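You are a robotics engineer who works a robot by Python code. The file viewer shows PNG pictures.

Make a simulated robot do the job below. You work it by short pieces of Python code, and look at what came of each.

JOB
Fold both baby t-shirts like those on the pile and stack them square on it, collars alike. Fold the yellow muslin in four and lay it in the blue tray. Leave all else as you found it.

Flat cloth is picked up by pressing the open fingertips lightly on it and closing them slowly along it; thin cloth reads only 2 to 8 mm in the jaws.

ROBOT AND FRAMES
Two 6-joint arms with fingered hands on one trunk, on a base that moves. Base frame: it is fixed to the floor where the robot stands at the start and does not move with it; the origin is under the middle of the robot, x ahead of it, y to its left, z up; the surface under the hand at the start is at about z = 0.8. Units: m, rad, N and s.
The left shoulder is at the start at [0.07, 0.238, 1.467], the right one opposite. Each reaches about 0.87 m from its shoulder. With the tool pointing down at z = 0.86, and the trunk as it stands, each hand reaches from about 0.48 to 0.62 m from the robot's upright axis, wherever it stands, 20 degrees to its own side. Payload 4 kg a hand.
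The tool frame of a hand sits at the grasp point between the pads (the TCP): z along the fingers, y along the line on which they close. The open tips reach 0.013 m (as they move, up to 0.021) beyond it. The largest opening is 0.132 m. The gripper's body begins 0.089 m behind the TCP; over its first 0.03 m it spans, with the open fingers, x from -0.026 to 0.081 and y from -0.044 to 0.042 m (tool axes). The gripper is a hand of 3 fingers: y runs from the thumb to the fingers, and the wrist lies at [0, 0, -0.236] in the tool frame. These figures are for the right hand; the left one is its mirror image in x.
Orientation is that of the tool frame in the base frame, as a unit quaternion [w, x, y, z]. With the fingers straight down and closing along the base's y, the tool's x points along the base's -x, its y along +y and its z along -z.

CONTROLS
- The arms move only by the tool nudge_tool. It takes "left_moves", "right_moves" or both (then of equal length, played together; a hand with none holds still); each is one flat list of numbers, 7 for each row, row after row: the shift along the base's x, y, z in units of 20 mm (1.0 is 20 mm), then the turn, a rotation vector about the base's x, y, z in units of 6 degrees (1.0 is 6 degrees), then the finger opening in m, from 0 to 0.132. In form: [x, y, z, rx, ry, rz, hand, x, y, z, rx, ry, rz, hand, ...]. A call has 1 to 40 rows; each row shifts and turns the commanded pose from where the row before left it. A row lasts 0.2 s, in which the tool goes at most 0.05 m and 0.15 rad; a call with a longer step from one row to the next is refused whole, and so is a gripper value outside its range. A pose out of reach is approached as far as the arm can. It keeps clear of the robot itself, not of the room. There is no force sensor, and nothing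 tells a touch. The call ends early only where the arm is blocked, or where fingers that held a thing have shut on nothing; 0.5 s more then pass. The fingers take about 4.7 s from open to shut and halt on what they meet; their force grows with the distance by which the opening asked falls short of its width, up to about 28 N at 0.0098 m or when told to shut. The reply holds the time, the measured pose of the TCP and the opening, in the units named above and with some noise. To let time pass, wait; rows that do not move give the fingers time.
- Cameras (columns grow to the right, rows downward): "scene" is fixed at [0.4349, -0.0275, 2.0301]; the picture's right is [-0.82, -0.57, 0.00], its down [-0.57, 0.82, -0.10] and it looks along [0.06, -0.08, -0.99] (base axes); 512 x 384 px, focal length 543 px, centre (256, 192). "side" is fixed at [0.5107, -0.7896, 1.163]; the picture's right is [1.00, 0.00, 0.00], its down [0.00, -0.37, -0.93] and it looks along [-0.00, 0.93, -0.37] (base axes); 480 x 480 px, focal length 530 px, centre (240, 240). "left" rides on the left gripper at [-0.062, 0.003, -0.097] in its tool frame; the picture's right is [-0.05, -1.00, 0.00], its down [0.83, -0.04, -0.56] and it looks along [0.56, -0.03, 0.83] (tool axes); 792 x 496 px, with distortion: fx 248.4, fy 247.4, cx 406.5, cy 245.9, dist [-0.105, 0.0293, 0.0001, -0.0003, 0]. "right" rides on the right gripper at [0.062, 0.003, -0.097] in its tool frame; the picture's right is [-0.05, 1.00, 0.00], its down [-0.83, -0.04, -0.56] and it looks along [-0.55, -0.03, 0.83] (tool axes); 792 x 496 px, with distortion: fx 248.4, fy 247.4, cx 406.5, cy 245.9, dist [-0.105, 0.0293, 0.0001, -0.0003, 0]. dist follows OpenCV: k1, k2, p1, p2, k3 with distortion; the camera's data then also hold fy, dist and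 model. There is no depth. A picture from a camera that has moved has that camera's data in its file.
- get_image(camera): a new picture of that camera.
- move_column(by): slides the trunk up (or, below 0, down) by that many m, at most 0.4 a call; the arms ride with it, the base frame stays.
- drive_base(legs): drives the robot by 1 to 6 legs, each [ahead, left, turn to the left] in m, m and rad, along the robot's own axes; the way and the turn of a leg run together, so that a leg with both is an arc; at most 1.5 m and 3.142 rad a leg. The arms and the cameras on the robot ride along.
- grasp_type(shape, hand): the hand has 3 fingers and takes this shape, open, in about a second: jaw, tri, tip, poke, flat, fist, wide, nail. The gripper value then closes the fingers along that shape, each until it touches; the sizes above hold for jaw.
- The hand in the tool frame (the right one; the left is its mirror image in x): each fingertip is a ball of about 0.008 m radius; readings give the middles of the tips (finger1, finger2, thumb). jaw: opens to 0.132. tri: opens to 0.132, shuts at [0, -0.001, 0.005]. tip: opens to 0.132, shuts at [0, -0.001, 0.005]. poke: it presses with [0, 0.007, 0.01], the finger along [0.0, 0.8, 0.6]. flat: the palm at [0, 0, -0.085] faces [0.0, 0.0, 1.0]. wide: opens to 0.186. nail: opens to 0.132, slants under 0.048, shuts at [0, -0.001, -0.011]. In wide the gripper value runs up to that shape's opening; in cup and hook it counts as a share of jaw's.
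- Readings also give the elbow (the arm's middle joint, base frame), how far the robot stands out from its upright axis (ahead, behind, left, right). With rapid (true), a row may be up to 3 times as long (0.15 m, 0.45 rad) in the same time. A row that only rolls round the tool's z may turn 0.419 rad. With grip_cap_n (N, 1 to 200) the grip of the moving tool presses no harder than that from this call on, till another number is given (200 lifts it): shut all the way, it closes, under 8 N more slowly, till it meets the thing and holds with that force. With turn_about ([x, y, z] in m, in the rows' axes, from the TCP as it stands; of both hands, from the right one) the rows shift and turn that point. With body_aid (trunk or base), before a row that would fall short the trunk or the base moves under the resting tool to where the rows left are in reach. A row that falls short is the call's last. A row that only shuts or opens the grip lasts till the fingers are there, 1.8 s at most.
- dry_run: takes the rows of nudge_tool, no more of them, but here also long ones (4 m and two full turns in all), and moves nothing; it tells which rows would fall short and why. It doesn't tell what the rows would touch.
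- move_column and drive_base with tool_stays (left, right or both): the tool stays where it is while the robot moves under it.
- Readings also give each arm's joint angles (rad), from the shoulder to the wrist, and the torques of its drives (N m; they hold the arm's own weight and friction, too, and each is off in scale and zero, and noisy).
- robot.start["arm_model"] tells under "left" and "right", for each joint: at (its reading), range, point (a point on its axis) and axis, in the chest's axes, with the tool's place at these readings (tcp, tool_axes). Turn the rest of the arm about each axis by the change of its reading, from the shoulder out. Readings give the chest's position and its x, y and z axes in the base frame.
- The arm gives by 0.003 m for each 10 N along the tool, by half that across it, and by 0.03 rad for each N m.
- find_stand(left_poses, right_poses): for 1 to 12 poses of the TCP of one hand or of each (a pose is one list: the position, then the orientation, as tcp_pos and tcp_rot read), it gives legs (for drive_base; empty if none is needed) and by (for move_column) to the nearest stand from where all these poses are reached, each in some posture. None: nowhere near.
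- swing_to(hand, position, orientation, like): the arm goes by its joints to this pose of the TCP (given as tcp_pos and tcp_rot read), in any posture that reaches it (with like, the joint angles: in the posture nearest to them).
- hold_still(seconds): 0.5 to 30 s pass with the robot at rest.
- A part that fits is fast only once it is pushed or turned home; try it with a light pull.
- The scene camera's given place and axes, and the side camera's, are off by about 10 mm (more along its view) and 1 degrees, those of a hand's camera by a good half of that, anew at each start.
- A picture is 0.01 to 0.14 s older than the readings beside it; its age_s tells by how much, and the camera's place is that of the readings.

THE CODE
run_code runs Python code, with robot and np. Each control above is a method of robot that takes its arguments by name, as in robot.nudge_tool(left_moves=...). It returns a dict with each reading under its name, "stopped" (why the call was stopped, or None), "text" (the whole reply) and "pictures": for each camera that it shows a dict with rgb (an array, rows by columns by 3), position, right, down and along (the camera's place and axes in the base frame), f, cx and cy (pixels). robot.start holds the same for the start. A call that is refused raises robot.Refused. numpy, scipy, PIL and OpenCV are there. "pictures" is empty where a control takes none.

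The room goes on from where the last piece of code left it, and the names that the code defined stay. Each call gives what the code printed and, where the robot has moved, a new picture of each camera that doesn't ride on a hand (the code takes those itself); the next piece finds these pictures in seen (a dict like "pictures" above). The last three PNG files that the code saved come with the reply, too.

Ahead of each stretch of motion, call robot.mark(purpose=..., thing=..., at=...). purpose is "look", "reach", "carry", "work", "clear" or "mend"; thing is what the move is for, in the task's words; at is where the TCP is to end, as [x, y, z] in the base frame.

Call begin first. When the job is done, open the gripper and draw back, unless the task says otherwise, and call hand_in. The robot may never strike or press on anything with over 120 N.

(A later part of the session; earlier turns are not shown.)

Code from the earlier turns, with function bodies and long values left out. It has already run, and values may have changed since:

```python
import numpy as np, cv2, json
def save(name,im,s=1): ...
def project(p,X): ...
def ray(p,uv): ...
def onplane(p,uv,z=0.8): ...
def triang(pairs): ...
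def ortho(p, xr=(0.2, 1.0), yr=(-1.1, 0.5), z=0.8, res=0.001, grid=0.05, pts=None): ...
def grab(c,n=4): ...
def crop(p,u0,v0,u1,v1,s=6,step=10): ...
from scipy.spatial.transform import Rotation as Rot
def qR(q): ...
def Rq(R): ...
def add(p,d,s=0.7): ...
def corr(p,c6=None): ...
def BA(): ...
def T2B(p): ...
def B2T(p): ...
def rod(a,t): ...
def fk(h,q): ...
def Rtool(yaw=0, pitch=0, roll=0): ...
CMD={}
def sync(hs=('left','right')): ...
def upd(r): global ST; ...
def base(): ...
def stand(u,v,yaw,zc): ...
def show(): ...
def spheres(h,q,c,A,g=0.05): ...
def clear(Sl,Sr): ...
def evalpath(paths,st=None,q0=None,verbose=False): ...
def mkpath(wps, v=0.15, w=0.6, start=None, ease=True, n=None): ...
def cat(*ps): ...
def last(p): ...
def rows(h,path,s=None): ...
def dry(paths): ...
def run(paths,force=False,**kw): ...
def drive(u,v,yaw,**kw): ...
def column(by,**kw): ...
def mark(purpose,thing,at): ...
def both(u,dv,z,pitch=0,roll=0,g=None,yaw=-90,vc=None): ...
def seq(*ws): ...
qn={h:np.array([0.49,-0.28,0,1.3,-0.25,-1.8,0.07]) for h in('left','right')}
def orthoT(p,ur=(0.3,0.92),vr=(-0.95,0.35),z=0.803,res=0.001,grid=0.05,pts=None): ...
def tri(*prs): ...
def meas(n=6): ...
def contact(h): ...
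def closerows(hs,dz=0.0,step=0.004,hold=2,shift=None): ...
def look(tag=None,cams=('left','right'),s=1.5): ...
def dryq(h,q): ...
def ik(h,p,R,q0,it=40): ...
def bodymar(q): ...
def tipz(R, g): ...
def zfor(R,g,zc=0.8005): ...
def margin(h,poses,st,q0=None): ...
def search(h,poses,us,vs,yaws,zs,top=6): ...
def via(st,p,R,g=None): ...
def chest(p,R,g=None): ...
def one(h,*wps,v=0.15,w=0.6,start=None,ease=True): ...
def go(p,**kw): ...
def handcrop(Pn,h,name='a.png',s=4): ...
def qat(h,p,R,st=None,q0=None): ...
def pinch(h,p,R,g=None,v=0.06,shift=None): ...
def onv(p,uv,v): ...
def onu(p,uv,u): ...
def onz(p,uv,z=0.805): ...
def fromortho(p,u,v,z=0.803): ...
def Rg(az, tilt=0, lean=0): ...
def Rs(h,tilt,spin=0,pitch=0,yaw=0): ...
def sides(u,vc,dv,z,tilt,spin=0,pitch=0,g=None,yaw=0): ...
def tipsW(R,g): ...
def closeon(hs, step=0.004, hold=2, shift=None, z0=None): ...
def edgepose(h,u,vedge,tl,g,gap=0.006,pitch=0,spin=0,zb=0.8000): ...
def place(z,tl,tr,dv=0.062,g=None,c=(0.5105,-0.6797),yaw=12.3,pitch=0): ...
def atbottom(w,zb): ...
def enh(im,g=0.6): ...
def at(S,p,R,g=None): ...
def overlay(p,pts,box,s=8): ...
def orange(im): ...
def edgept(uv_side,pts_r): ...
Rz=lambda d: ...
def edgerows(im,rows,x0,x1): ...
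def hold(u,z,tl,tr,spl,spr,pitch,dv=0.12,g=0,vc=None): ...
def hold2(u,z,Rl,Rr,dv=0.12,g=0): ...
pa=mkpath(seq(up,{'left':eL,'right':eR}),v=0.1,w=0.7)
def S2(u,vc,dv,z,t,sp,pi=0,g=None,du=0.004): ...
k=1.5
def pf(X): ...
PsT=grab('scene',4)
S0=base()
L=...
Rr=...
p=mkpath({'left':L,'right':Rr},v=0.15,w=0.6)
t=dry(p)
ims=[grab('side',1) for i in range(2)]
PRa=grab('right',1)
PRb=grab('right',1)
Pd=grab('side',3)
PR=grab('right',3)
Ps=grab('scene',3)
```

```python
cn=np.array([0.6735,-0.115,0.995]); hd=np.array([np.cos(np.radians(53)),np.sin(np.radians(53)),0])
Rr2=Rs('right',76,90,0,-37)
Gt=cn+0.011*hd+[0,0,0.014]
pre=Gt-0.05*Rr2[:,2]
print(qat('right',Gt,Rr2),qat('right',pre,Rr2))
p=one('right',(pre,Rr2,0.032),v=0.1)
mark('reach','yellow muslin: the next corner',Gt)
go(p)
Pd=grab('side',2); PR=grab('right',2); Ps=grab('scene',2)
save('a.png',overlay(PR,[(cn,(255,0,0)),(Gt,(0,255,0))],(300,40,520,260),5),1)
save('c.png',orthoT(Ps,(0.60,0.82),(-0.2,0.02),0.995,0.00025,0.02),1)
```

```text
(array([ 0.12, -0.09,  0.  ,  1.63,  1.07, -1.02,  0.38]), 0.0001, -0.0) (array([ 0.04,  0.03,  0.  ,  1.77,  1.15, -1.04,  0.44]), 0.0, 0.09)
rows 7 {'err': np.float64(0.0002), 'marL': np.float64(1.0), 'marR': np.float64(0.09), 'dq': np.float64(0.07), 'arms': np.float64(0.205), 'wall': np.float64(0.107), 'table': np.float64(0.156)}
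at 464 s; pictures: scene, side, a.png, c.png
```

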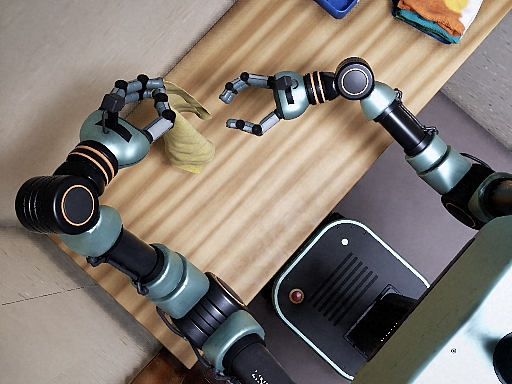

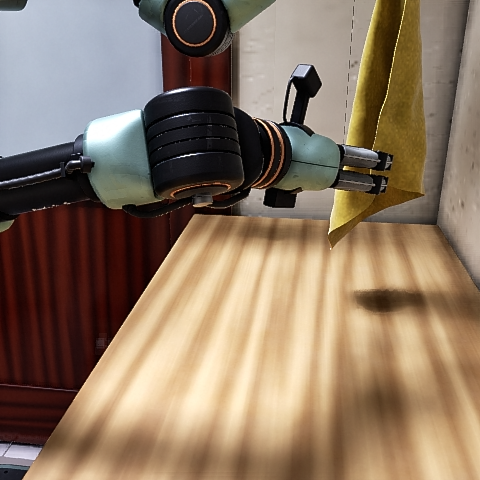

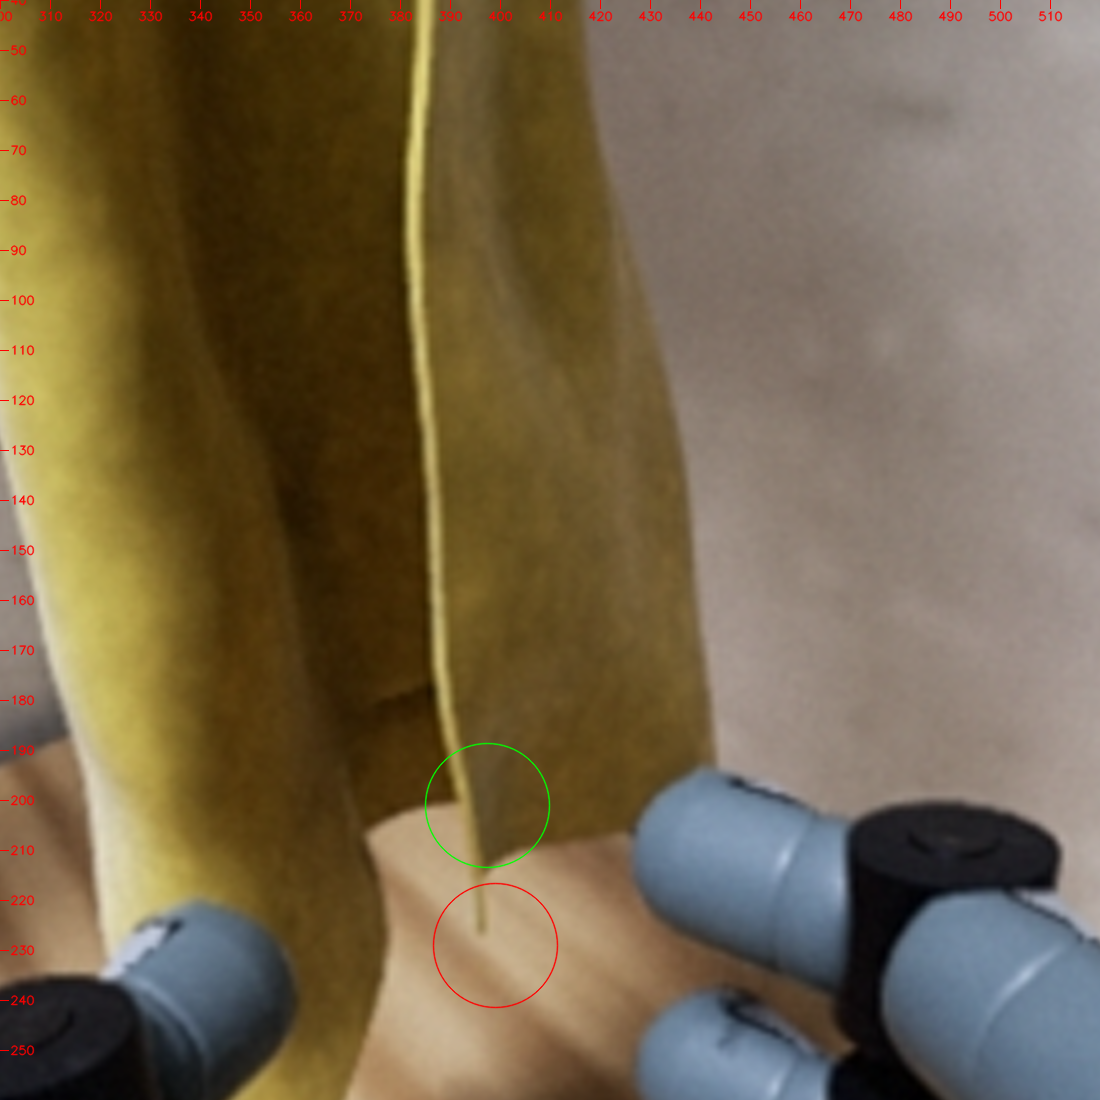

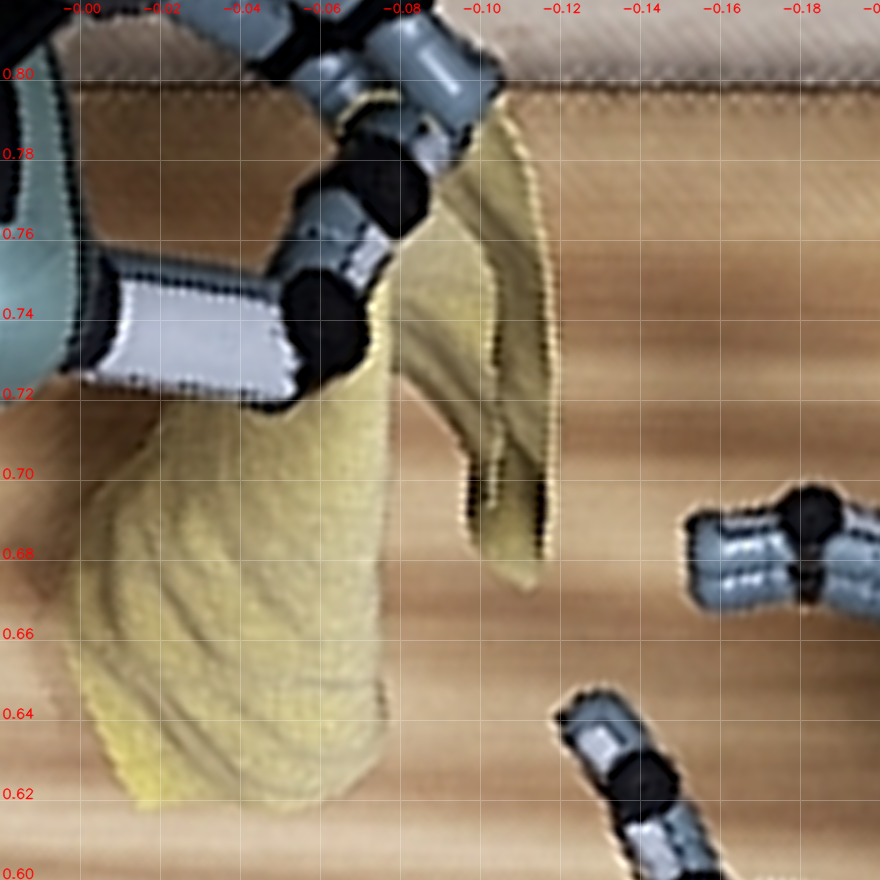

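```python
cn=np.array([0.673,-0.113,0.996]); Gt=cn+0.011*hd+[0,0,0.013]
p=one('right',(Gt,Rr2,0.026),v=0.07)
go(p)
PRa=grab('right',1)
p=closerows(['right']); go(p); show()
Pd=grab('side',2); PR=grab('right',2); Ps=grab('scene',2)
save('a.png',np.hstack([crop(PRa,320,100,480,300,4,20),crop(PR,320,100,480,300,4,20)]),1)
```

```text
rows 5 {'err': np.float64(0.0002), 'marL': np.float64(1.0), 'marR': np.float64(-0.01), 'dq': np.float64(0.04), 'arms': np.float64(0.18), 'wall': np.float64(0.106), 'table': np.float64(0.172)}
rows 9 {'err': np.float64(0.0001), 'marL': np.float64(1.0), 'marR': np.float64(-0.01), 'dq': np.float64(0.0), 'arms': np.float64(0.181), 'wall': np.float64(0.106), 'table': np.float64(0.173)}
t 468.4 chest [ 0.094 -0.078  1.352] yaw -0.6 travel [-0.798, 0.142] out [0.65, 0.26, 0.3, 0.3]
left [ 0.6981 -0.0521  1.2686] err [0.1 1.7 0.3] rot err 0.004 w 0.0015 tips [[-0.0122, 0.002, 0.0018], [0.0121, 0.0046, 0.0032], [0.0009, -0.0021, 0.0002]] 
   q [0.871, -0.04, 0.0, 1.609, 0.97, -1.869, 0.895] tau [15.62, -0.63, -0.02, 3.19, 0.57, 0.46, 0.07]
right [ 0.6798 -0.1029  1.0088] err [ 0.1  1.4 -0.2] rot err 0.003 w 0.0063 tips [[0.0121, 0.008, 0.0031], [-0.0122, 0.0037, 0.0016], [-0.0003, -0.0035, -0.0002]] 
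   q [0.11, -0.106, 0.0, 1.646, 1.056, -1.025, 0.374] tau [9.45, -2.53, -0.19, 6.71, 0.73, 0.31, 0.08]
at 469 s; pictures: scene, side, a.png
```

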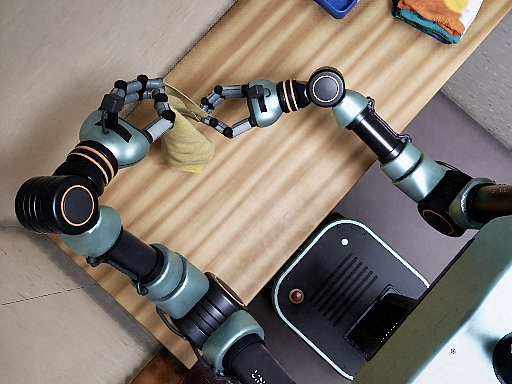

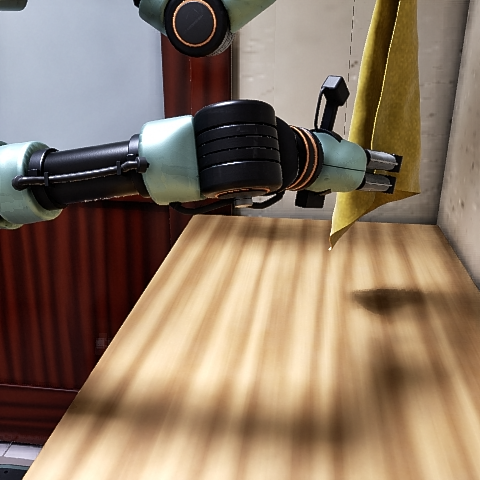

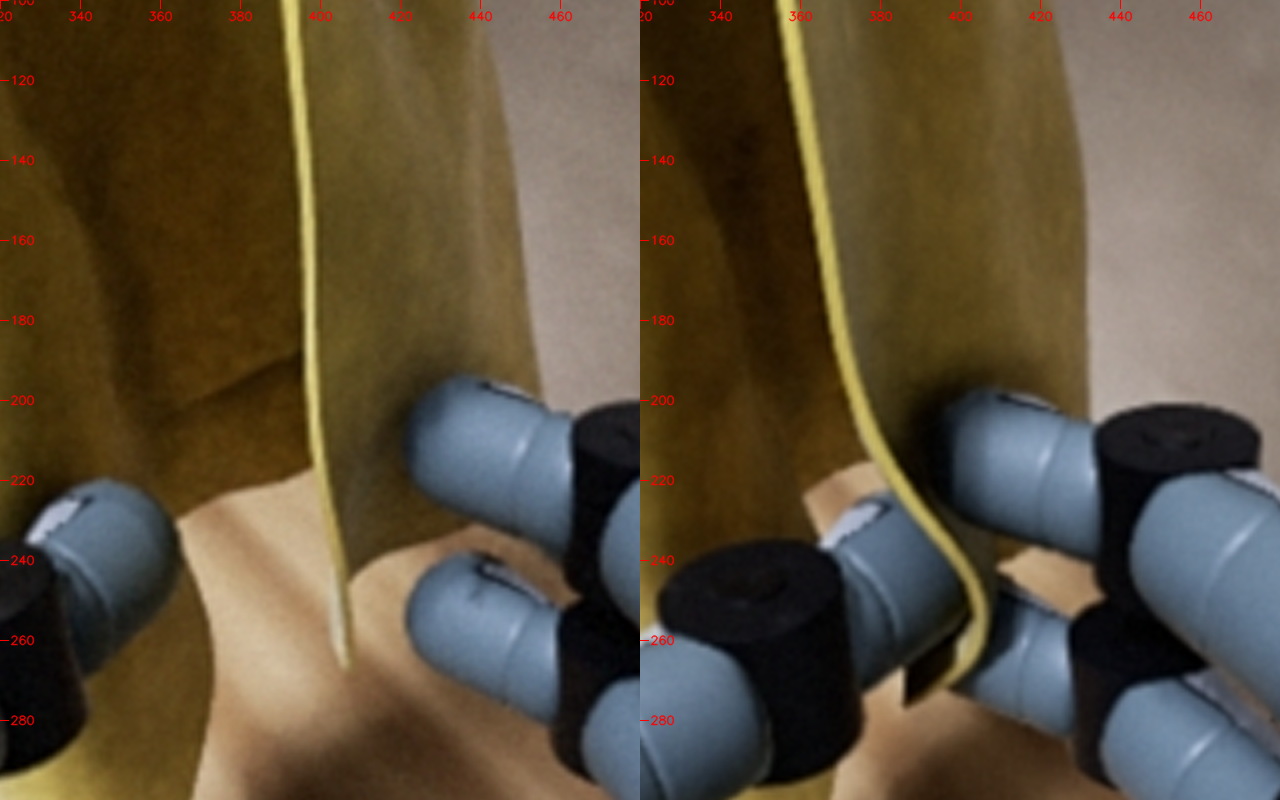

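```python
def FR(C,al,s,w,z): return np.array([C[0],C[1],0])+Rz(al)@np.array([s,w,z])
def fold1(C,al,dv=0.130):
    # s=0: strip centre; bottom edge ends at s=-0.074
    K=[(-0.085,1.115,(50,80,10),(25,90,15)),(-0.01,1.04,(46,80,12),(25,90,12)),(0.105,0.955,(42,75,15),(25,90,12)),
       (0.035,0.918,(42,50,15),(22,90,28)),(-0.025,0.875,(40,22,12),(18,90,42)),(-0.062,0.825,(38,5,10),(15,90,50))]
    return [{'left':(FR(C,al,s,dv,z),Rs('left',*l,al),0.0),'right':(FR(C,al,s,-dv,z),Rs('right',*r,al),0.0)} for s,z,l,r in K]
def score(W,S):
    r,q=evalpath(seq(*W),S,qn); return r
res=[]
import time; t0=time.time()
for al in (-35,-45):
  for C in [(0.56,-0.24),(0.56,-0.30),(0.60,-0.30)]:
    W=fold1(C,al)
    for yaw in (-18,-26,-34):
        a=np.radians(abs(yaw)); umax=0.35-(0.243*np.cos(a)+0.185*np.sin(a))
        for v in (-0.02,-0.08):
            for zc in (1.352,):
                r=score(W,stand(umax,v,yaw,zc))
                res.append((round(min(r['marL'],r['marR'])-10*r['err'],3),al,C,yaw,round(umax,3),v,zc,float(r['marL']),float(r['marR']),float(r['wall']),float(r['table'])))
res.sort(reverse=True)
for r in res[:16]: print(r)
print(time.time()-t0)
```

```text
(np.float64(-0.543), -35, (0.56, -0.3), -18, np.float64(0.062), -0.02, 1.352, 0.0, -0.16, 0.08, 0.045)
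(np.float64(-0.863), -35, (0.6, -0.3), -34, np.float64(0.045), -0.02, 1.352, 0.21, -0.33, 0.035, 0.045)
(np.float64(-0.917), -35, (0.6, -0.3), -26, np.float64(0.05), -0.02, 1.352, 0.06, -0.24, 0.054, 0.045)
(np.float64(-1.106), -35, (0.56, -0.3), -26, np.float64(0.05), -0.02, 1.352, 0.05, -0.26, 0.067, 0.045)
(np.float64(-1.198), -45, (0.56, -0.3), -18, np.float64(0.062), -0.02, 1.352, 0.0, -0.38, 0.076, 0.045)
(np.float64(-1.239), -35, (0.56, -0.3), -34, np.float64(0.045), -0.02, 1.352, 0.24, -0.35, 0.045, 0.045)
(np.float64(-1.275), -35, (0.6, -0.3), -26, np.float64(0.05), -0.08, 1.352, 0.08, -0.45, 0.039, 0.045)
(np.float64(-1.355), -45, (0.6, -0.3), -26, np.float64(0.05), -0.02, 1.352, 0.0, -0.43, 0.037, 0.045)
(np.float64(-1.368), -35, (0.6, -0.3), -18, np.float64(0.062), -0.08, 1.352, 0.0, -0.38, 0.056, 0.045)
(np.float64(-1.447), -45, (0.6, -0.3), -18, np.float64(0.062), -0.02, 1.352, 0.0, -0.35, 0.045, 0.045)
(np.float64(-1.513), -35, (0.56, -0.24), -18, np.float64(0.062), -0.02, 1.352, 0.0, -0.41, 0.067, 0.045)
(np.float64(-1.513), -35, (0.56, -0.3), -18, np.float64(0.062), -0.08, 1.352, 0.0, -0.41, 0.067, 0.045)
(np.float64(-1.559), -45, (0.6, -0.3), -18, np.float64(0.062), -0.08, 1.352, 0.0, -0.52, 0.038, 0.04)
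(np.float64(-1.653), -35, (0.56, -0.24), -26, np.float64(0.05), -0.02, 1.352, 0.11, -0.49, 0.046, 0.045)
(np.float64(-1.653), -35, (0.56, -0.3), -26, np.float64(0.05), -0.08, 1.352, 0.11, -0.49, 0.046, 0.045)
(np.float64(-1.835), -45, (0.56, -0.3), -34, np.float64(0.045), -0.02, 1.352, 0.06, -0.47, 0.047, 0.035)
2.3134875297546387
at 469 s; pictures: none, as the robot has not moved
```

```python
res=[]
for al in (-35,-45):
  for C in [(0.58,-0.26),(0.60,-0.32)]:
    W=fold1(C,al)
    for yaw in (-20,-28,-36):
        a=np.radians(abs(yaw)); umax=0.35-(0.243*np.cos(a)+0.185*np.sin(a))
        for u in (umax,umax-0.05,umax-0.1):
          for v in (-0.01,-0.07):
            for zc in (1.352,1.42,1.49):
                r=score(W,stand(u,v,yaw,zc))
                res.append((float(round(min(r['marL'],r['marR'])-10*r['err'],3)),al,C,yaw,float(round(u,3)),v,zc,float(r['marL']),float(r['marR']),float(r['wall']),float(r['table'])))
res.sort(reverse=True)
for r in res[:20]: print(r)
al=-45;C=(0.60,-0.32); evalpath(seq(*fold1(C,al)),stand(0.0,-0.01,-28,1.42),qn,verbose=True)
```

```text
(-0.697, -35, (0.6, -0.32), -36, 0.045, -0.01, 1.352, 0.22, -0.27, 0.037, 0.045)
(-0.703, -35, (0.58, -0.26), -28, 0.049, -0.01, 1.42, 0.15, -0.27, 0.069, 0.045)
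(-0.829, -35, (0.58, -0.26), -20, 0.058, -0.01, 1.42, 0.07, -0.21, 0.075, 0.045)
(-0.86, -35, (0.58, -0.26), -36, 0.045, -0.01, 1.49, 0.0, -0.29, 0.032, 0.045)
(-0.934, -35, (0.58, -0.26), -28, 0.049, -0.01, 1.49, 0.11, -0.17, 0.075, 0.045)
(-1.008, -35, (0.6, -0.32), -20, 0.058, -0.07, 1.42, 0.04, -0.2, 0.078, 0.045)
(-1.013, -35, (0.6, -0.32), -36, 0.045, -0.01, 1.49, 0.02, -0.1, 0.083, 0.045)
(-1.014, -35, (0.6, -0.32), -28, 0.049, -0.01, 1.49, 0.26, -0.02, 0.085, 0.045)
(-1.017, -35, (0.6, -0.32), -36, 0.045, -0.07, 1.49, 0.0, -0.28, 0.074, 0.045)
(-1.047, -35, (0.6, -0.32), -20, 0.058, -0.01, 1.42, 0.0, -0.02, 0.075, 0.045)
(-1.061, -35, (0.58, -0.26), -20, 0.058, -0.01, 1.49, 0.0, -0.11, 0.075, 0.045)
(-1.074, -35, (0.58, -0.26), -20, 0.008, -0.01, 1.352, 0.0, -0.26, 0.075, 0.045)
(-1.079, -35, (0.58, -0.26), -36, 0.045, -0.01, 1.42, 0.38, -0.33, 0.019, 0.045)
(-1.089, -35, (0.58, -0.26), -20, 0.058, -0.07, 1.49, 0.06, -0.3, 0.094, 0.045)
(-1.093, -35, (0.58, -0.26), -20, 0.008, -0.01, 1.42, 0.01, -0.17, 0.075, 0.045)
(-1.11, -35, (0.58, -0.26), -20, 0.058, -0.01, 1.352, 0.0, -0.3, 0.063, 0.045)
(-1.115, -35, (0.6, -0.32), -28, 0.049, -0.07, 1.352, 0.1, -0.37, 0.041, 0.045)
(-1.137, -35, (0.6, -0.32), -28, -0.001, -0.01, 1.352, 0.0, -0.15, 0.082, 0.045)
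(-1.138, -35, (0.6, -0.32), -20, 0.058, -0.07, 1.49, 0.19, -0.11, 0.086, 0.045)
(-1.193, -35, (0.6, -0.32), -36, -0.005, -0.01, 1.42, 0.0, -0.15, 0.083, 0.045)
0 [ 0.     0.156  0.     0.    -0.096  0.     0.217  0.077  0.285] [ 0.96  0.17  0.    0.7   0.98 -1.85 -0.51] [ 0.38 -0.27  0.    1.89  0.08 -1.89  0.33]
1 [0.056 0.    0.664 0.    0.113 0.446 0.204 0.089 0.278] [ 1.23  0.09  0.    0.03  0.8  -1.5  -0.83] [ 0.51 -0.11  0.    1.44  0.25 -1.62  0.34]
2 [0.161 0.    0.208 0.015 0.099 1.31  0.207 0.097 0.202] [ 1.17  0.03  0.    0.03  0.7  -1.29 -0.9 ] [ 1.1  -0.01  0.    0.13  0.43 -0.94  0.06]
3 [0.117 0.    0.517 1.346 0.    3.064 0.355 0.097 0.19 ] [ 1.09  0.06  0.    0.03  0.75 -1.26 -1.41] [ 2.97 -0.09  0.    0.03  2.12 -2.01 -3.  ]
4 [0.091 0.    0.519 1.425 0.    0.378 0.355 0.097 0.146] [ 1.02  0.07  0.    0.03  0.74 -1.24 -1.93] [ 2.97 -0.09  0.    0.03  1.74 -1.84 -3.  ]
5 [0.088 0.    0.315 1.39  0.    0.24  0.355 0.097 0.103] [ 0.94  0.07  0.    0.03  0.72 -1.19 -2.25] [ 2.97 -0.09  0.    0.03  1.5  -2.01 -3.  ]
at 469 s; pictures: none, as the robot has not moved
```

```python
def best(h,p,al,nom,S,q0,rng=((-20,0,20),(-20,0,20),(-20,-10,0,10,20,30)),mmin=0.04):
    c,A=S; R0_=Rs(h,*nom,al); out=[]
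    for a in rng[0]:
        for b in rng[1]:
            for d in rng[2]:
                o=(nom[0]+a,nom[1]+b,nom[2]+d); R=Rs(h,*o,al)
                q,e,m=ik(h,A.T@(p-c),A.T@R,np.array(q0),40)
                m=min(m if e<1e-3 else -e*10, q[3]-0.4)
                out.append((float(round(np.degrees(Rot.from_matrix(R@R0_.T).magnitude())+400*max(0,mmin-m),1)),o,float(round(m,2))))
    out.sort(); return out[:3]
al=-30; C=(0.54,-0.29)
for zc in (1.352,1.42):
    S=stand(0.05,-0.02,-28,zc); print('zc',zc)
    for s,z,l,r in [(-0.06,1.105,(55,80,0),(25,90,0)),(0.01,1.03,(50,80,10),(25,90,10)),(0.095,0.955,(42,75,20),(25,90,15)),(0.035,0.918,(42,50,15),(22,90,28)),(-0.062,0.825,(38,5,10),(15,90,45))]:
        print(s,z,'L',best('left',FR(C,al,s,0.13,z),al,l,S,qn['left'])[:2],'R',best('right',FR(C,al,s,-0.13,z),al,r,S,qn['right'])[:2])
```

```text
zc 1.352
-0.06 1.105 L [(0.0, (55, 80, 0), 0.12), (10.0, (55, 80, 10), 0.22)] R [(22.3, (45, 90, 10), 0.15), (24.9, (45, 90, 0), 0.03)]
0.01 1.03 L [(0.0, (50, 80, 10), 0.26), (10.0, (50, 80, 0), 0.17)] R [(0.0, (25, 90, 10), 0.06), (10.0, (25, 90, 20), 0.17)]
0.095 0.955 L [(0.0, (42, 75, 20), 0.34), (10.0, (42, 75, 10), 0.37)] R [(0.0, (25, 90, 15), 0.26), (10.0, (25, 90, 5), 0.3)]
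0.035 0.918 L [(0.0, (42, 50, 15), 0.3), (10.0, (42, 50, 5), 0.33)] R [(0.0, (22, 90, 28), 0.09), (10.0, (22, 90, 18), 0.13)]
-0.062 0.825 L [(0.0, (38, 5, 10), 0.19), (10.0, (38, 5, 0), 0.22)] R [(20.0, (35, 90, 45), 0.08), (22.3, (35, 90, 35), 0.11)]
zc 1.42
-0.06 1.105 L [(0.0, (55, 80, 0), 0.19), (10.0, (55, 80, -10), 0.09)] R [(20.0, (25, 90, 20), 0.08), (20.0, (45, 90, 0), 0.13)]
0.01 1.03 L [(0.0, (50, 80, 10), 0.35), (10.0, (50, 80, 0), 0.28)] R [(0.0, (25, 90, 10), 0.18), (10.0, (25, 90, 0), 0.12)]
0.095 0.955 L [(0.0, (42, 75, 20), 0.34), (10.0, (42, 75, 30), 0.31)] R [(0.0, (25, 90, 15), 0.25), (10.0, (25, 90, 5), 0.3)]
0.035 0.918 L [(0.0, (42, 50, 15), 0.29), (10.0, (42, 50, 5), 0.33)] R [(0.0, (22, 90, 28), 0.09), (10.0, (22, 90, 18), 0.13)]
-0.062 0.825 L [(0.0, (38, 5, 10), 0.2), (10.0, (38, 5, 0), 0.23)] R [(20.0, (35, 90, 45), 0.09), (22.3, (35, 90, 35), 0.11)]
at 469 s; pictures: none, as the robot has not moved
```

```python
S0=base()
cL,cR=CMD['left'][0],CMD['right'][0]; c0=(cL+cR)/2; c1=at(S0,(0.565,-0.025,1.14),np.eye(3))[0]
W=[]
for f,el,l,r,d in [(0.25,62,(57,90,0,12),(66,90,0,-28),0.256),(0.5,42,(56,88,0,8),(55,90,3,-18),0.256),(0.75,20,(54,85,3,4),(46,90,6,-8),0.258),(1,0,(52,82,5,0),(40,90,8,0),0.262)]:
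    c=c0+(c1-c0)*f; e=np.array([0.05*(1-f),np.cos(np.radians(el)),np.sin(np.radians(el))]); e/=np.linalg.norm(e)
    W.append({'left':(c+e*d/2,Rs('left',*l),0.0),'right':(c-e*d/2,Rs('right',*r),0.0)})
p=mkpath(seq(*W),v=0.10,w=0.5)
print([round(float(np.linalg.norm(a[0]-b[0])),3) for a,b in zip(p['left'],p['right'])])
print(evalpath(p)[0]); t=dry(p); print(t)
if t.startswith('every') and evalpath(p)[0]['wall']>0.02:
    mark('work','yellow muslin: spread it between two corners',W[-1]['left'][0])
    go(p); show()
    Ps=grab('scene',1); Pd=grab('side',1); look()
```

```text
[0.262, 0.259, 0.256, 0.255, 0.256, 0.256, 0.257, 0.258, 0.258, 0.258, 0.26, 0.262]
{'err': np.float64(0.0002), 'marL': np.float64(0.11), 'marR': np.float64(0.0), 'dq': np.float64(0.11), 'arms': np.float64(0.178), 'wall': np.float64(0.054), 'table': np.float64(0.177)}
every row is in reach
left fingertips at the last pose, as now bent (base frame): [[0.659, -0.064, 1.147], [0.668, -0.051, 1.129], [0.658, -0.054, 1.138]]
right fingertips at the last pose, as now bent (base frame): [[0.638, -0.304, 1.144], [0.634, -0.323, 1.13], [0.627, -0.314, 1.138]]
rows 12 {'err': np.float64(0.0002), 'marL': np.float64(0.11), 'marR': np.float64(0.0), 'dq': np.float64(0.11), 'arms': np.float64(0.178), 'wall': np.float64(0.054), 'table': np.float64(0.177)}
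t 471.8 chest [ 0.095 -0.079  1.352] yaw -0.6 travel [-0.798, 0.142] out [0.62, 0.26, 0.35, 0.37]
left [0.6617 0.0227 1.1381] err [-0.4  0.9 -0.3] rot err 0.005 w 0.0013 tips [[-0.0122, 0.002, 0.0018], [0.0118, 0.0055, 0.0034], [0.0009, -0.0021, 0.0002]] 
   q [0.642, 0.159, 0.0, 1.585, 1.14, -1.901, 0.333] tau [14.06, 3.01, -0.25, 3.86, 0.38, 0.13, 0.05]
right [ 0.6627 -0.2386  1.1386] err [0.6 1.6 0.2] rot err 0.004 w 0.0044 tips [[0.0125, 0.0077, 0.0038], [-0.0122, 0.0037, 0.0016], [0.0002, -0.003, 0.0003]] 
   q [0.691, 0.206, 0.0, 1.62, 1.005, -2.014, 0.41] tau [15.3, 3.28, -0.16, 4.88, 0.32, 0.32, 0.05]
at 475 s; pictures: scene, side, a.png
```

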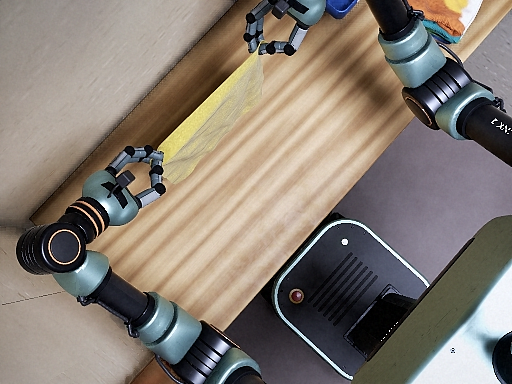

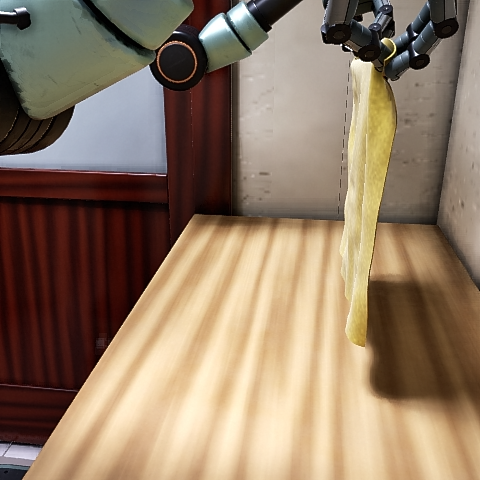

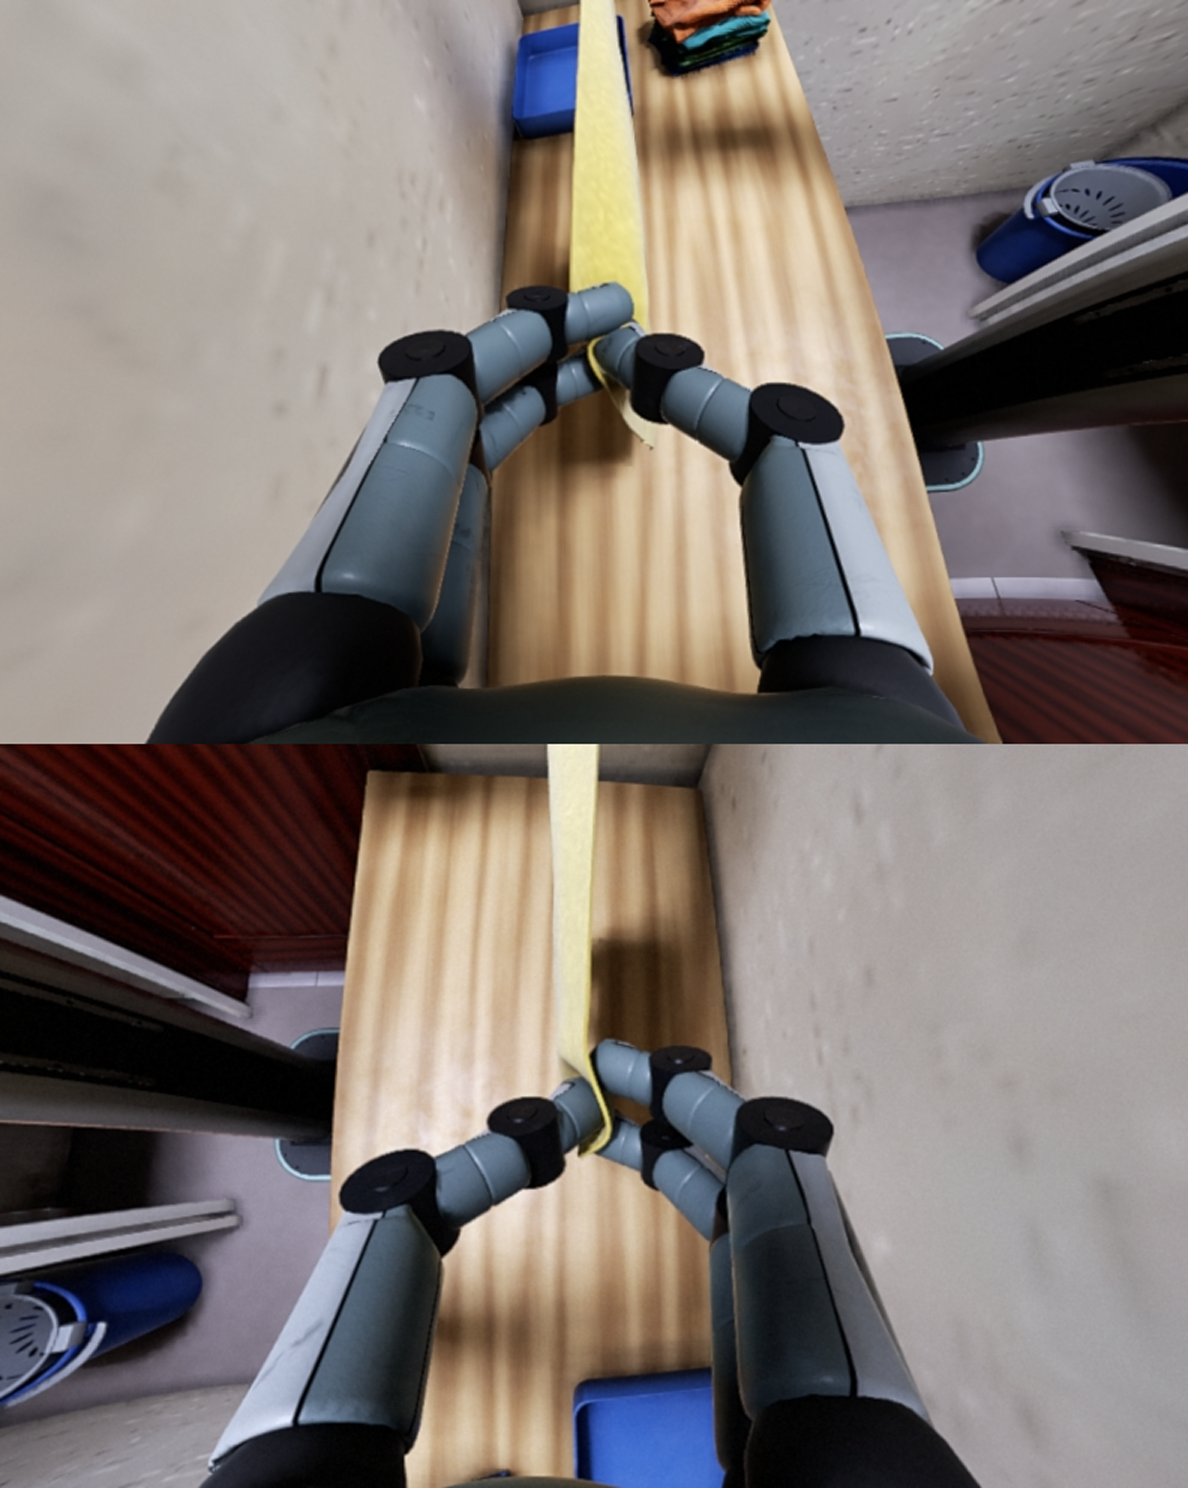

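```python
mark('work','yellow muslin: first fold',FR((0.545,-0.295),-30,-0.062,0.13,0.825))
r=drive(0.03,-0.02,-28); print(r['stopped']); show()
Ps=grab('scene',1); Pd=grab('side',1); PL=grab('left',1); PR=grab('right',1)
al=-30; C=(0.545,-0.295)
def f1(X): return np.round(Rz(al).T@(np.array(X)-[C[0],C[1],0]),4)
print(f1(CMD['left'][0]),f1(CMD['right'][0]))
```

```text
None
t 476.8 chest [ 0.032 -0.022  1.352] yaw -28.0 travel [-0.798, 0.142] out [0.62, 0.27, 0.35, 0.37]
left [ 0.5823 -0.1936  1.1376] err [0. 0. 0.] rot err 0.000 w 0.0013 tips [[-0.0122, 0.002, 0.0018], [0.0118, 0.0055, 0.0034], [0.0009, -0.0021, 0.0002]] 
   q [0.646, 0.159, 0.0, 1.581, 1.138, -1.901, 0.333] tau [13.35, 4.38, -0.3, 4.14, 0.58, 0.1, 0.0]
right [ 0.4622 -0.4259  1.1374] err [0. 0. 0.] rot err 0.000 w 0.0044 tips [[0.0125, 0.0077, 0.0038], [-0.0121, 0.0032, 0.002], [0.0002, -0.003, 0.0003]] 
   q [0.689, 0.208, 0.0, 1.62, 1.007, -2.011, 0.408] tau [14.58, 2.97, -0.17, 5.48, 0.38, 0.13, 0.13]
[-0.0184  0.1065  1.1376] [-0.0063 -0.1547  1.1374]
at 479 s; pictures: scene, side
```

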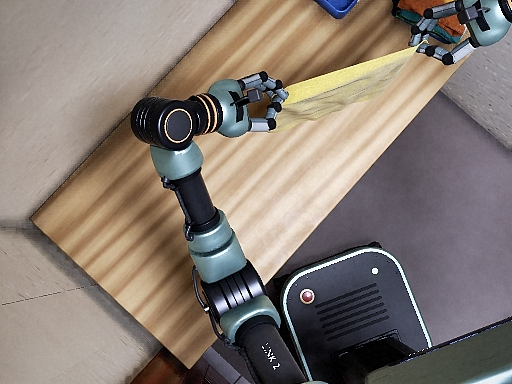

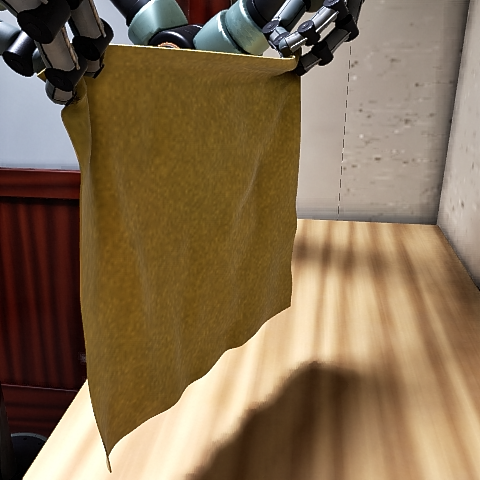

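```python
def onplane(p,uv,P0,n):
    a=onz(p,uv,0.8); b=onz(p,uv,1.0); t=(np.array(P0)-a)@n/((b-a)@n); return a+t*(b-a)
e=CMD['left'][0]-CMD['right'][0]; n=np.array([e[1],-e[0],0]); n/=np.linalg.norm(n)
for uv in [(110,472),(291,306),(190,385)]: print(f1(onplane(Pd,uv,CMD['left'][0],n)))
def W1(s,z,l,r,w=0.0,dv=0.1305,g=0.0,ds=0.0): return {'left':(FR(C,al,s+ds,w+dv,z),Rs('left',*l,al),g),'right':(FR(C,al,s-ds,w-dv,z),Rs('right',*r,al),g)}
pa=mkpath(seq(W1(-0.055,1.118,(53,82,5),(42,90,10),w=-0.008),W1(-0.075,1.098,(53,82,6),(42,90,12))),v=0.07)
pb=mkpath(seq(W1(-0.045,1.074,(52,82,8),(40,90,12)),W1(-0.005,1.042,(50,80,10),(36,90,12)),W1(0.05,0.997,(46,78,14),(32,90,13)),W1(0.11,0.957,(42,75,18),(28,90,15))),v=0.09,start=last(pa))
p=cat(pa,pb); print(len(p['left']),evalpath(p)[0],dry(p))
```

```text
Traceback (most recent call last):
  File "code179", line 4, in <module>
    for uv in [(110,472),(291,306),(190,385)]: print(f1(onplane(Pd,uv,CMD['left'][0],n)))
                                                        ~~~~~~~^^^^^^^^^^^^^^^^^^^^^^^^
  File "code179", line 2, in onplane
    a=onz(p,uv,0.8); b=onz(p,uv,1.0); t=(np.array(P0)-a)@n/((b-a)@n); return a+t*(b-a)
  File "code34", line 6, in onz
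    def onz(p,uv,z=0.805): return np.round(B2T(onplane(corr(p),uv,z)),4)
                                               ~~~~~~~^^^^^^^^^^^^^^
TypeError: onplane() missing 1 required positional argument: 'n'
at 479 s; pictures: none, as the robot has not moved
```

```python
def onplane(p,uv,z):
    o=np.array(p['position']); d=ray(p,uv); return o+d*(z-o[2])/d[2]
def onpl(p,uv,P0,n):
    q=corr(p); o=B2T(q['position']); d=B2T(ray(q,uv)); return o+d*((np.array(P0)-o)@n)/(d@n)
print(onz(PsT,(142,210.5),0.825))
e=CMD['left'][0]-CMD['right'][0]; n=np.array([e[1],-e[0],0]); n/=np.linalg.norm(n)
for uv in [(110,472),(291,306),(190,385)]: print(f1(onpl(Pd,uv,CMD['left'][0],n)))
def W1(s,z,l,r,w=0.0,dv=0.1305,g=0.0,ds=0.0): return {'left':(FR(C,al,s+ds,w+dv,z),Rs('left',*l,al),g),'right':(FR(C,al,s-ds,w-dv,z),Rs('right',*r,al),g)}
pa=mkpath(seq(W1(-0.055,1.118,(53,82,5),(42,90,10),w=-0.008),W1(-0.075,1.098,(53,82,6),(42,90,12))),v=0.07)
pb=mkpath(seq(W1(-0.045,1.074,(52,82,8),(40,90,12)),W1(-0.005,1.042,(50,80,10),(36,90,12)),W1(0.05,0.997,(46,78,14),(32,90,13)),W1(0.11,0.957,(42,75,18),(28,90,15))),v=0.09,start=last(pa))
p=cat(pa,pb); print(len(p['left']),evalpath(p)[0],dry(p))
```

```text
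[0.6833 0.124  0.825 ]
[-0.0063 -0.1553  0.8473]
[-0.0193  0.1245  0.8636]
[-0.0108 -0.0585  0.8673]
22 {'err': np.float64(0.0001), 'marL': np.float64(0.11), 'marR': np.float64(0.0), 'dq': np.float64(0.14), 'arms': np.float64(0.217), 'wall': np.float64(0.081), 'table': np.float64(0.185)} every row is in reach
left fingertips at the last pose, as now bent (base frame): [[0.663, -0.324, 0.964], [0.684, -0.321, 0.951], [0.671, -0.316, 0.957]]
right fingertips at the last pose, as now bent (base frame): [[0.529, -0.52, 0.962], [0.514, -0.537, 0.952], [0.514, -0.524, 0.957]]
at 479 s; pictures: scene, side
```

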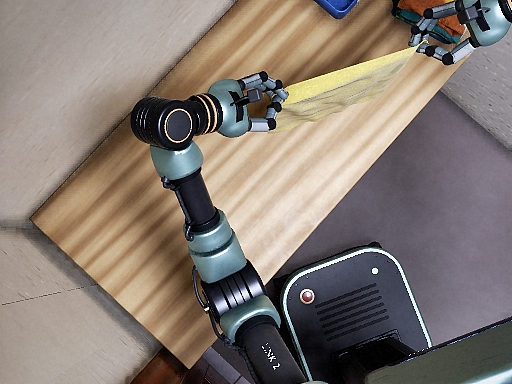

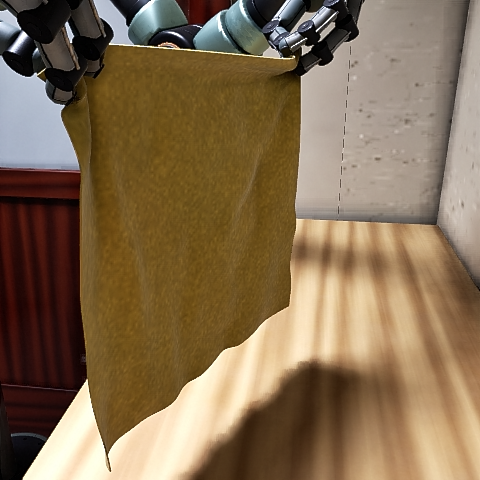

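```python
go(p); show()
Ps=grab('scene',3); Pd=grab('side',3); PL=grab('left',1); PR=grab('right',1); look()
```

```text
rows 22 {'err': np.float64(0.0001), 'marL': np.float64(0.11), 'marR': np.float64(0.0), 'dq': np.float64(0.14), 'arms': np.float64(0.217), 'wall': np.float64(0.081), 'table': np.float64(0.185)}
t 484.9 chest [ 0.031 -0.022  1.352] yaw -28.0 travel [-0.798, 0.142] out [0.75, 0.27, 0.34, 0.29]
left [ 0.7052 -0.2376  0.958 ] err [-0.4 -0.6  1. ] rot err 0.003 w 0.0013 tips [[-0.0122, 0.002, 0.0018], [0.0118, 0.0055, 0.0034], [0.0009, -0.0021, 0.0002]] 
   q [0.885, 0.08, 0.0, 0.637, 0.829, -1.374, -0.586] tau [17.12, 2.12, -0.01, 4.2, 0.37, 0.08, 0.07]
right [ 0.5739 -0.462   0.9575] err [-1.2  1.   0.5] rot err 0.007 w 0.0044 tips [[0.0125, 0.0077, 0.0038], [-0.0121, 0.0032, 0.002], [0.0002, -0.003, 0.0003]] 
   q [0.759, 0.01, 0.0, 0.974, 0.492, -1.464, -0.03] tau [16.86, 0.49, -0.27, 6.83, 0.26, 0.16, 0.07]
at 485 s; pictures: scene, side, a.png
```

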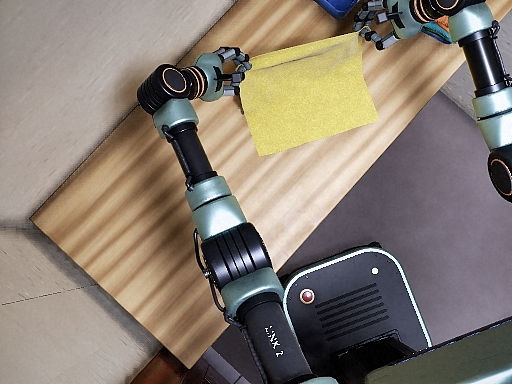

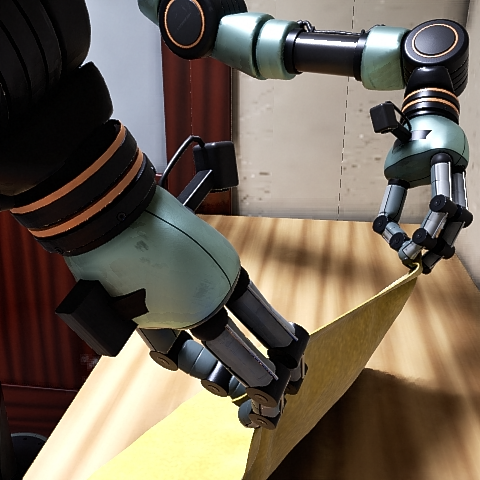

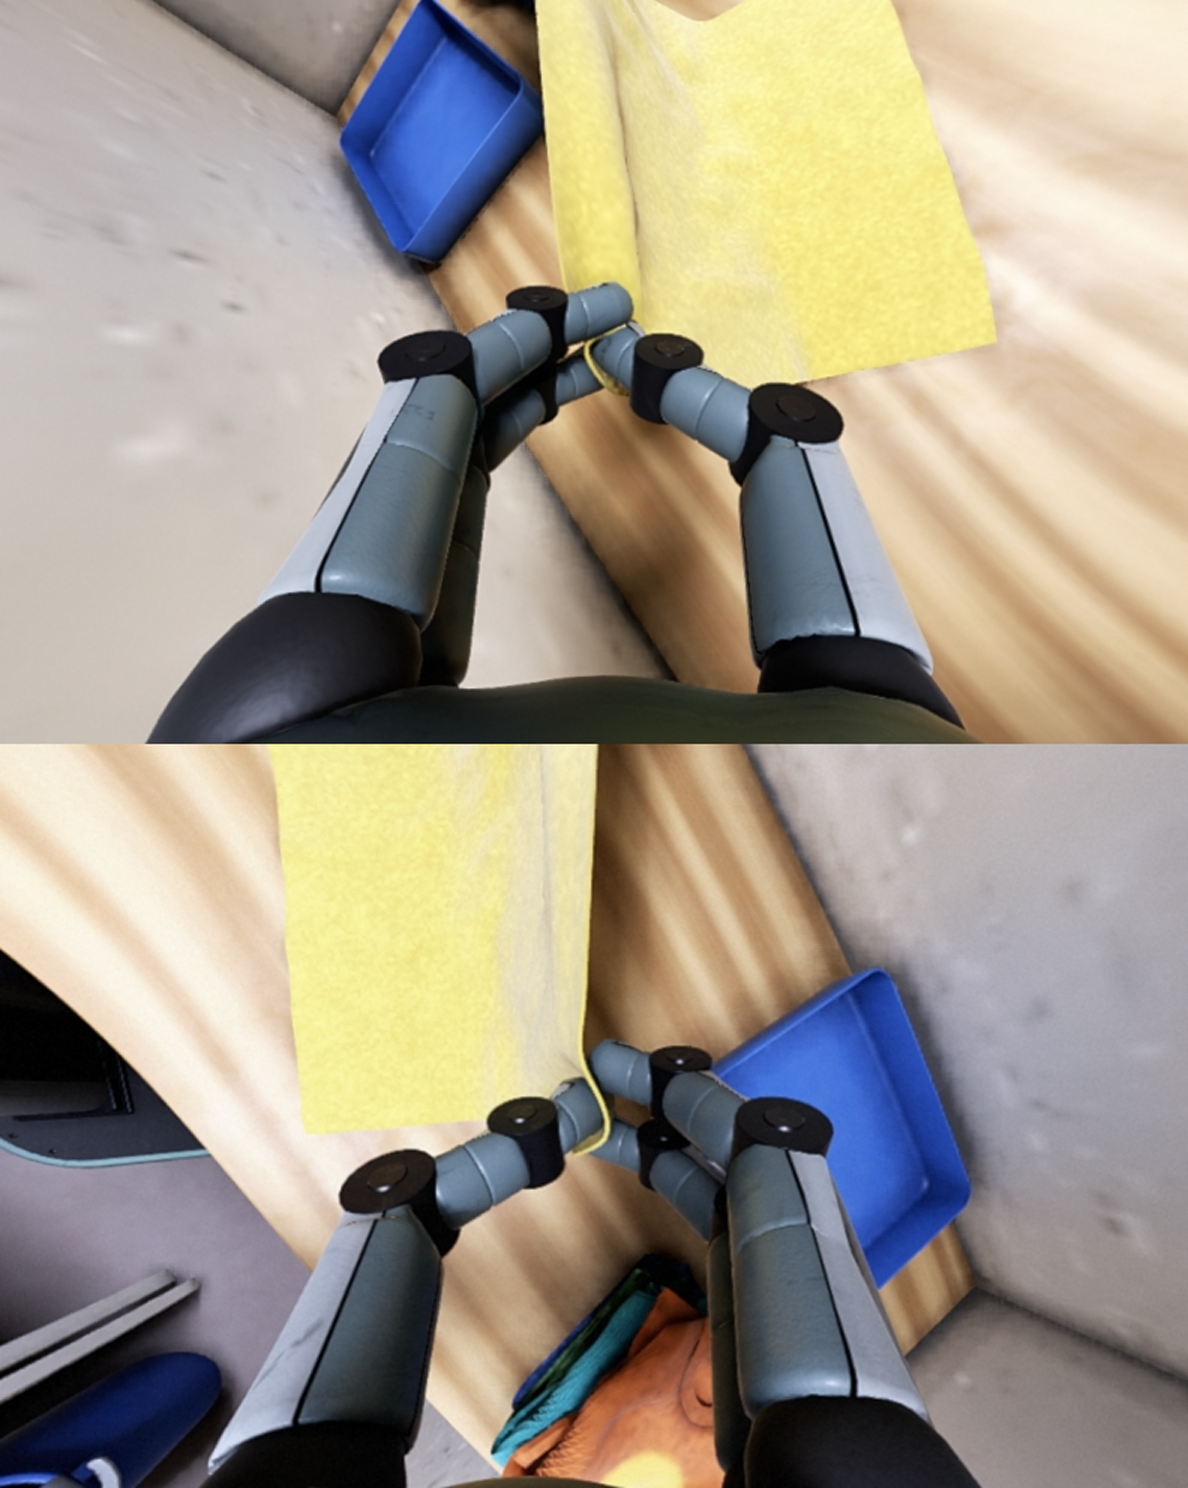

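```python
print('BL',f1(onz(PL,(997/k,343/k),0.802)),f1(onz(Ps,(259,156),0.802)))
print('BR',f1(onz(PR,(305/k,(1134-744)/k),0.802)),f1(onz(Ps,(378,120),0.802)))
PLtray,PRtray=PL,PR
save('a.png',np.hstack([orthoT(PL,(0.6,0.9),(-0.8,-0.46),0.85,0.0005,0.02),orthoT(PR,(0.6,0.9),(-0.8,-0.46),0.85,0.0005,0.02)]),1)
save('b.png',np.hstack([crop(PL,210,0,380,190,4,20),crop(PR,470,140,660,330,4,20)]),1)
save('c.png',orthoT(Ps,(0.36,0.78),(-0.52,-0.08),0.802,0.0005,0.02),1)
```

```text
BL [-0.0484  0.1435  0.802 ] [-0.0494  0.1444  0.802 ]
BR [-0.0546 -0.1473  0.802 ] [-0.0541 -0.1443  0.802 ]
at 485 s; pictures: a.png, b.png, c.png
```

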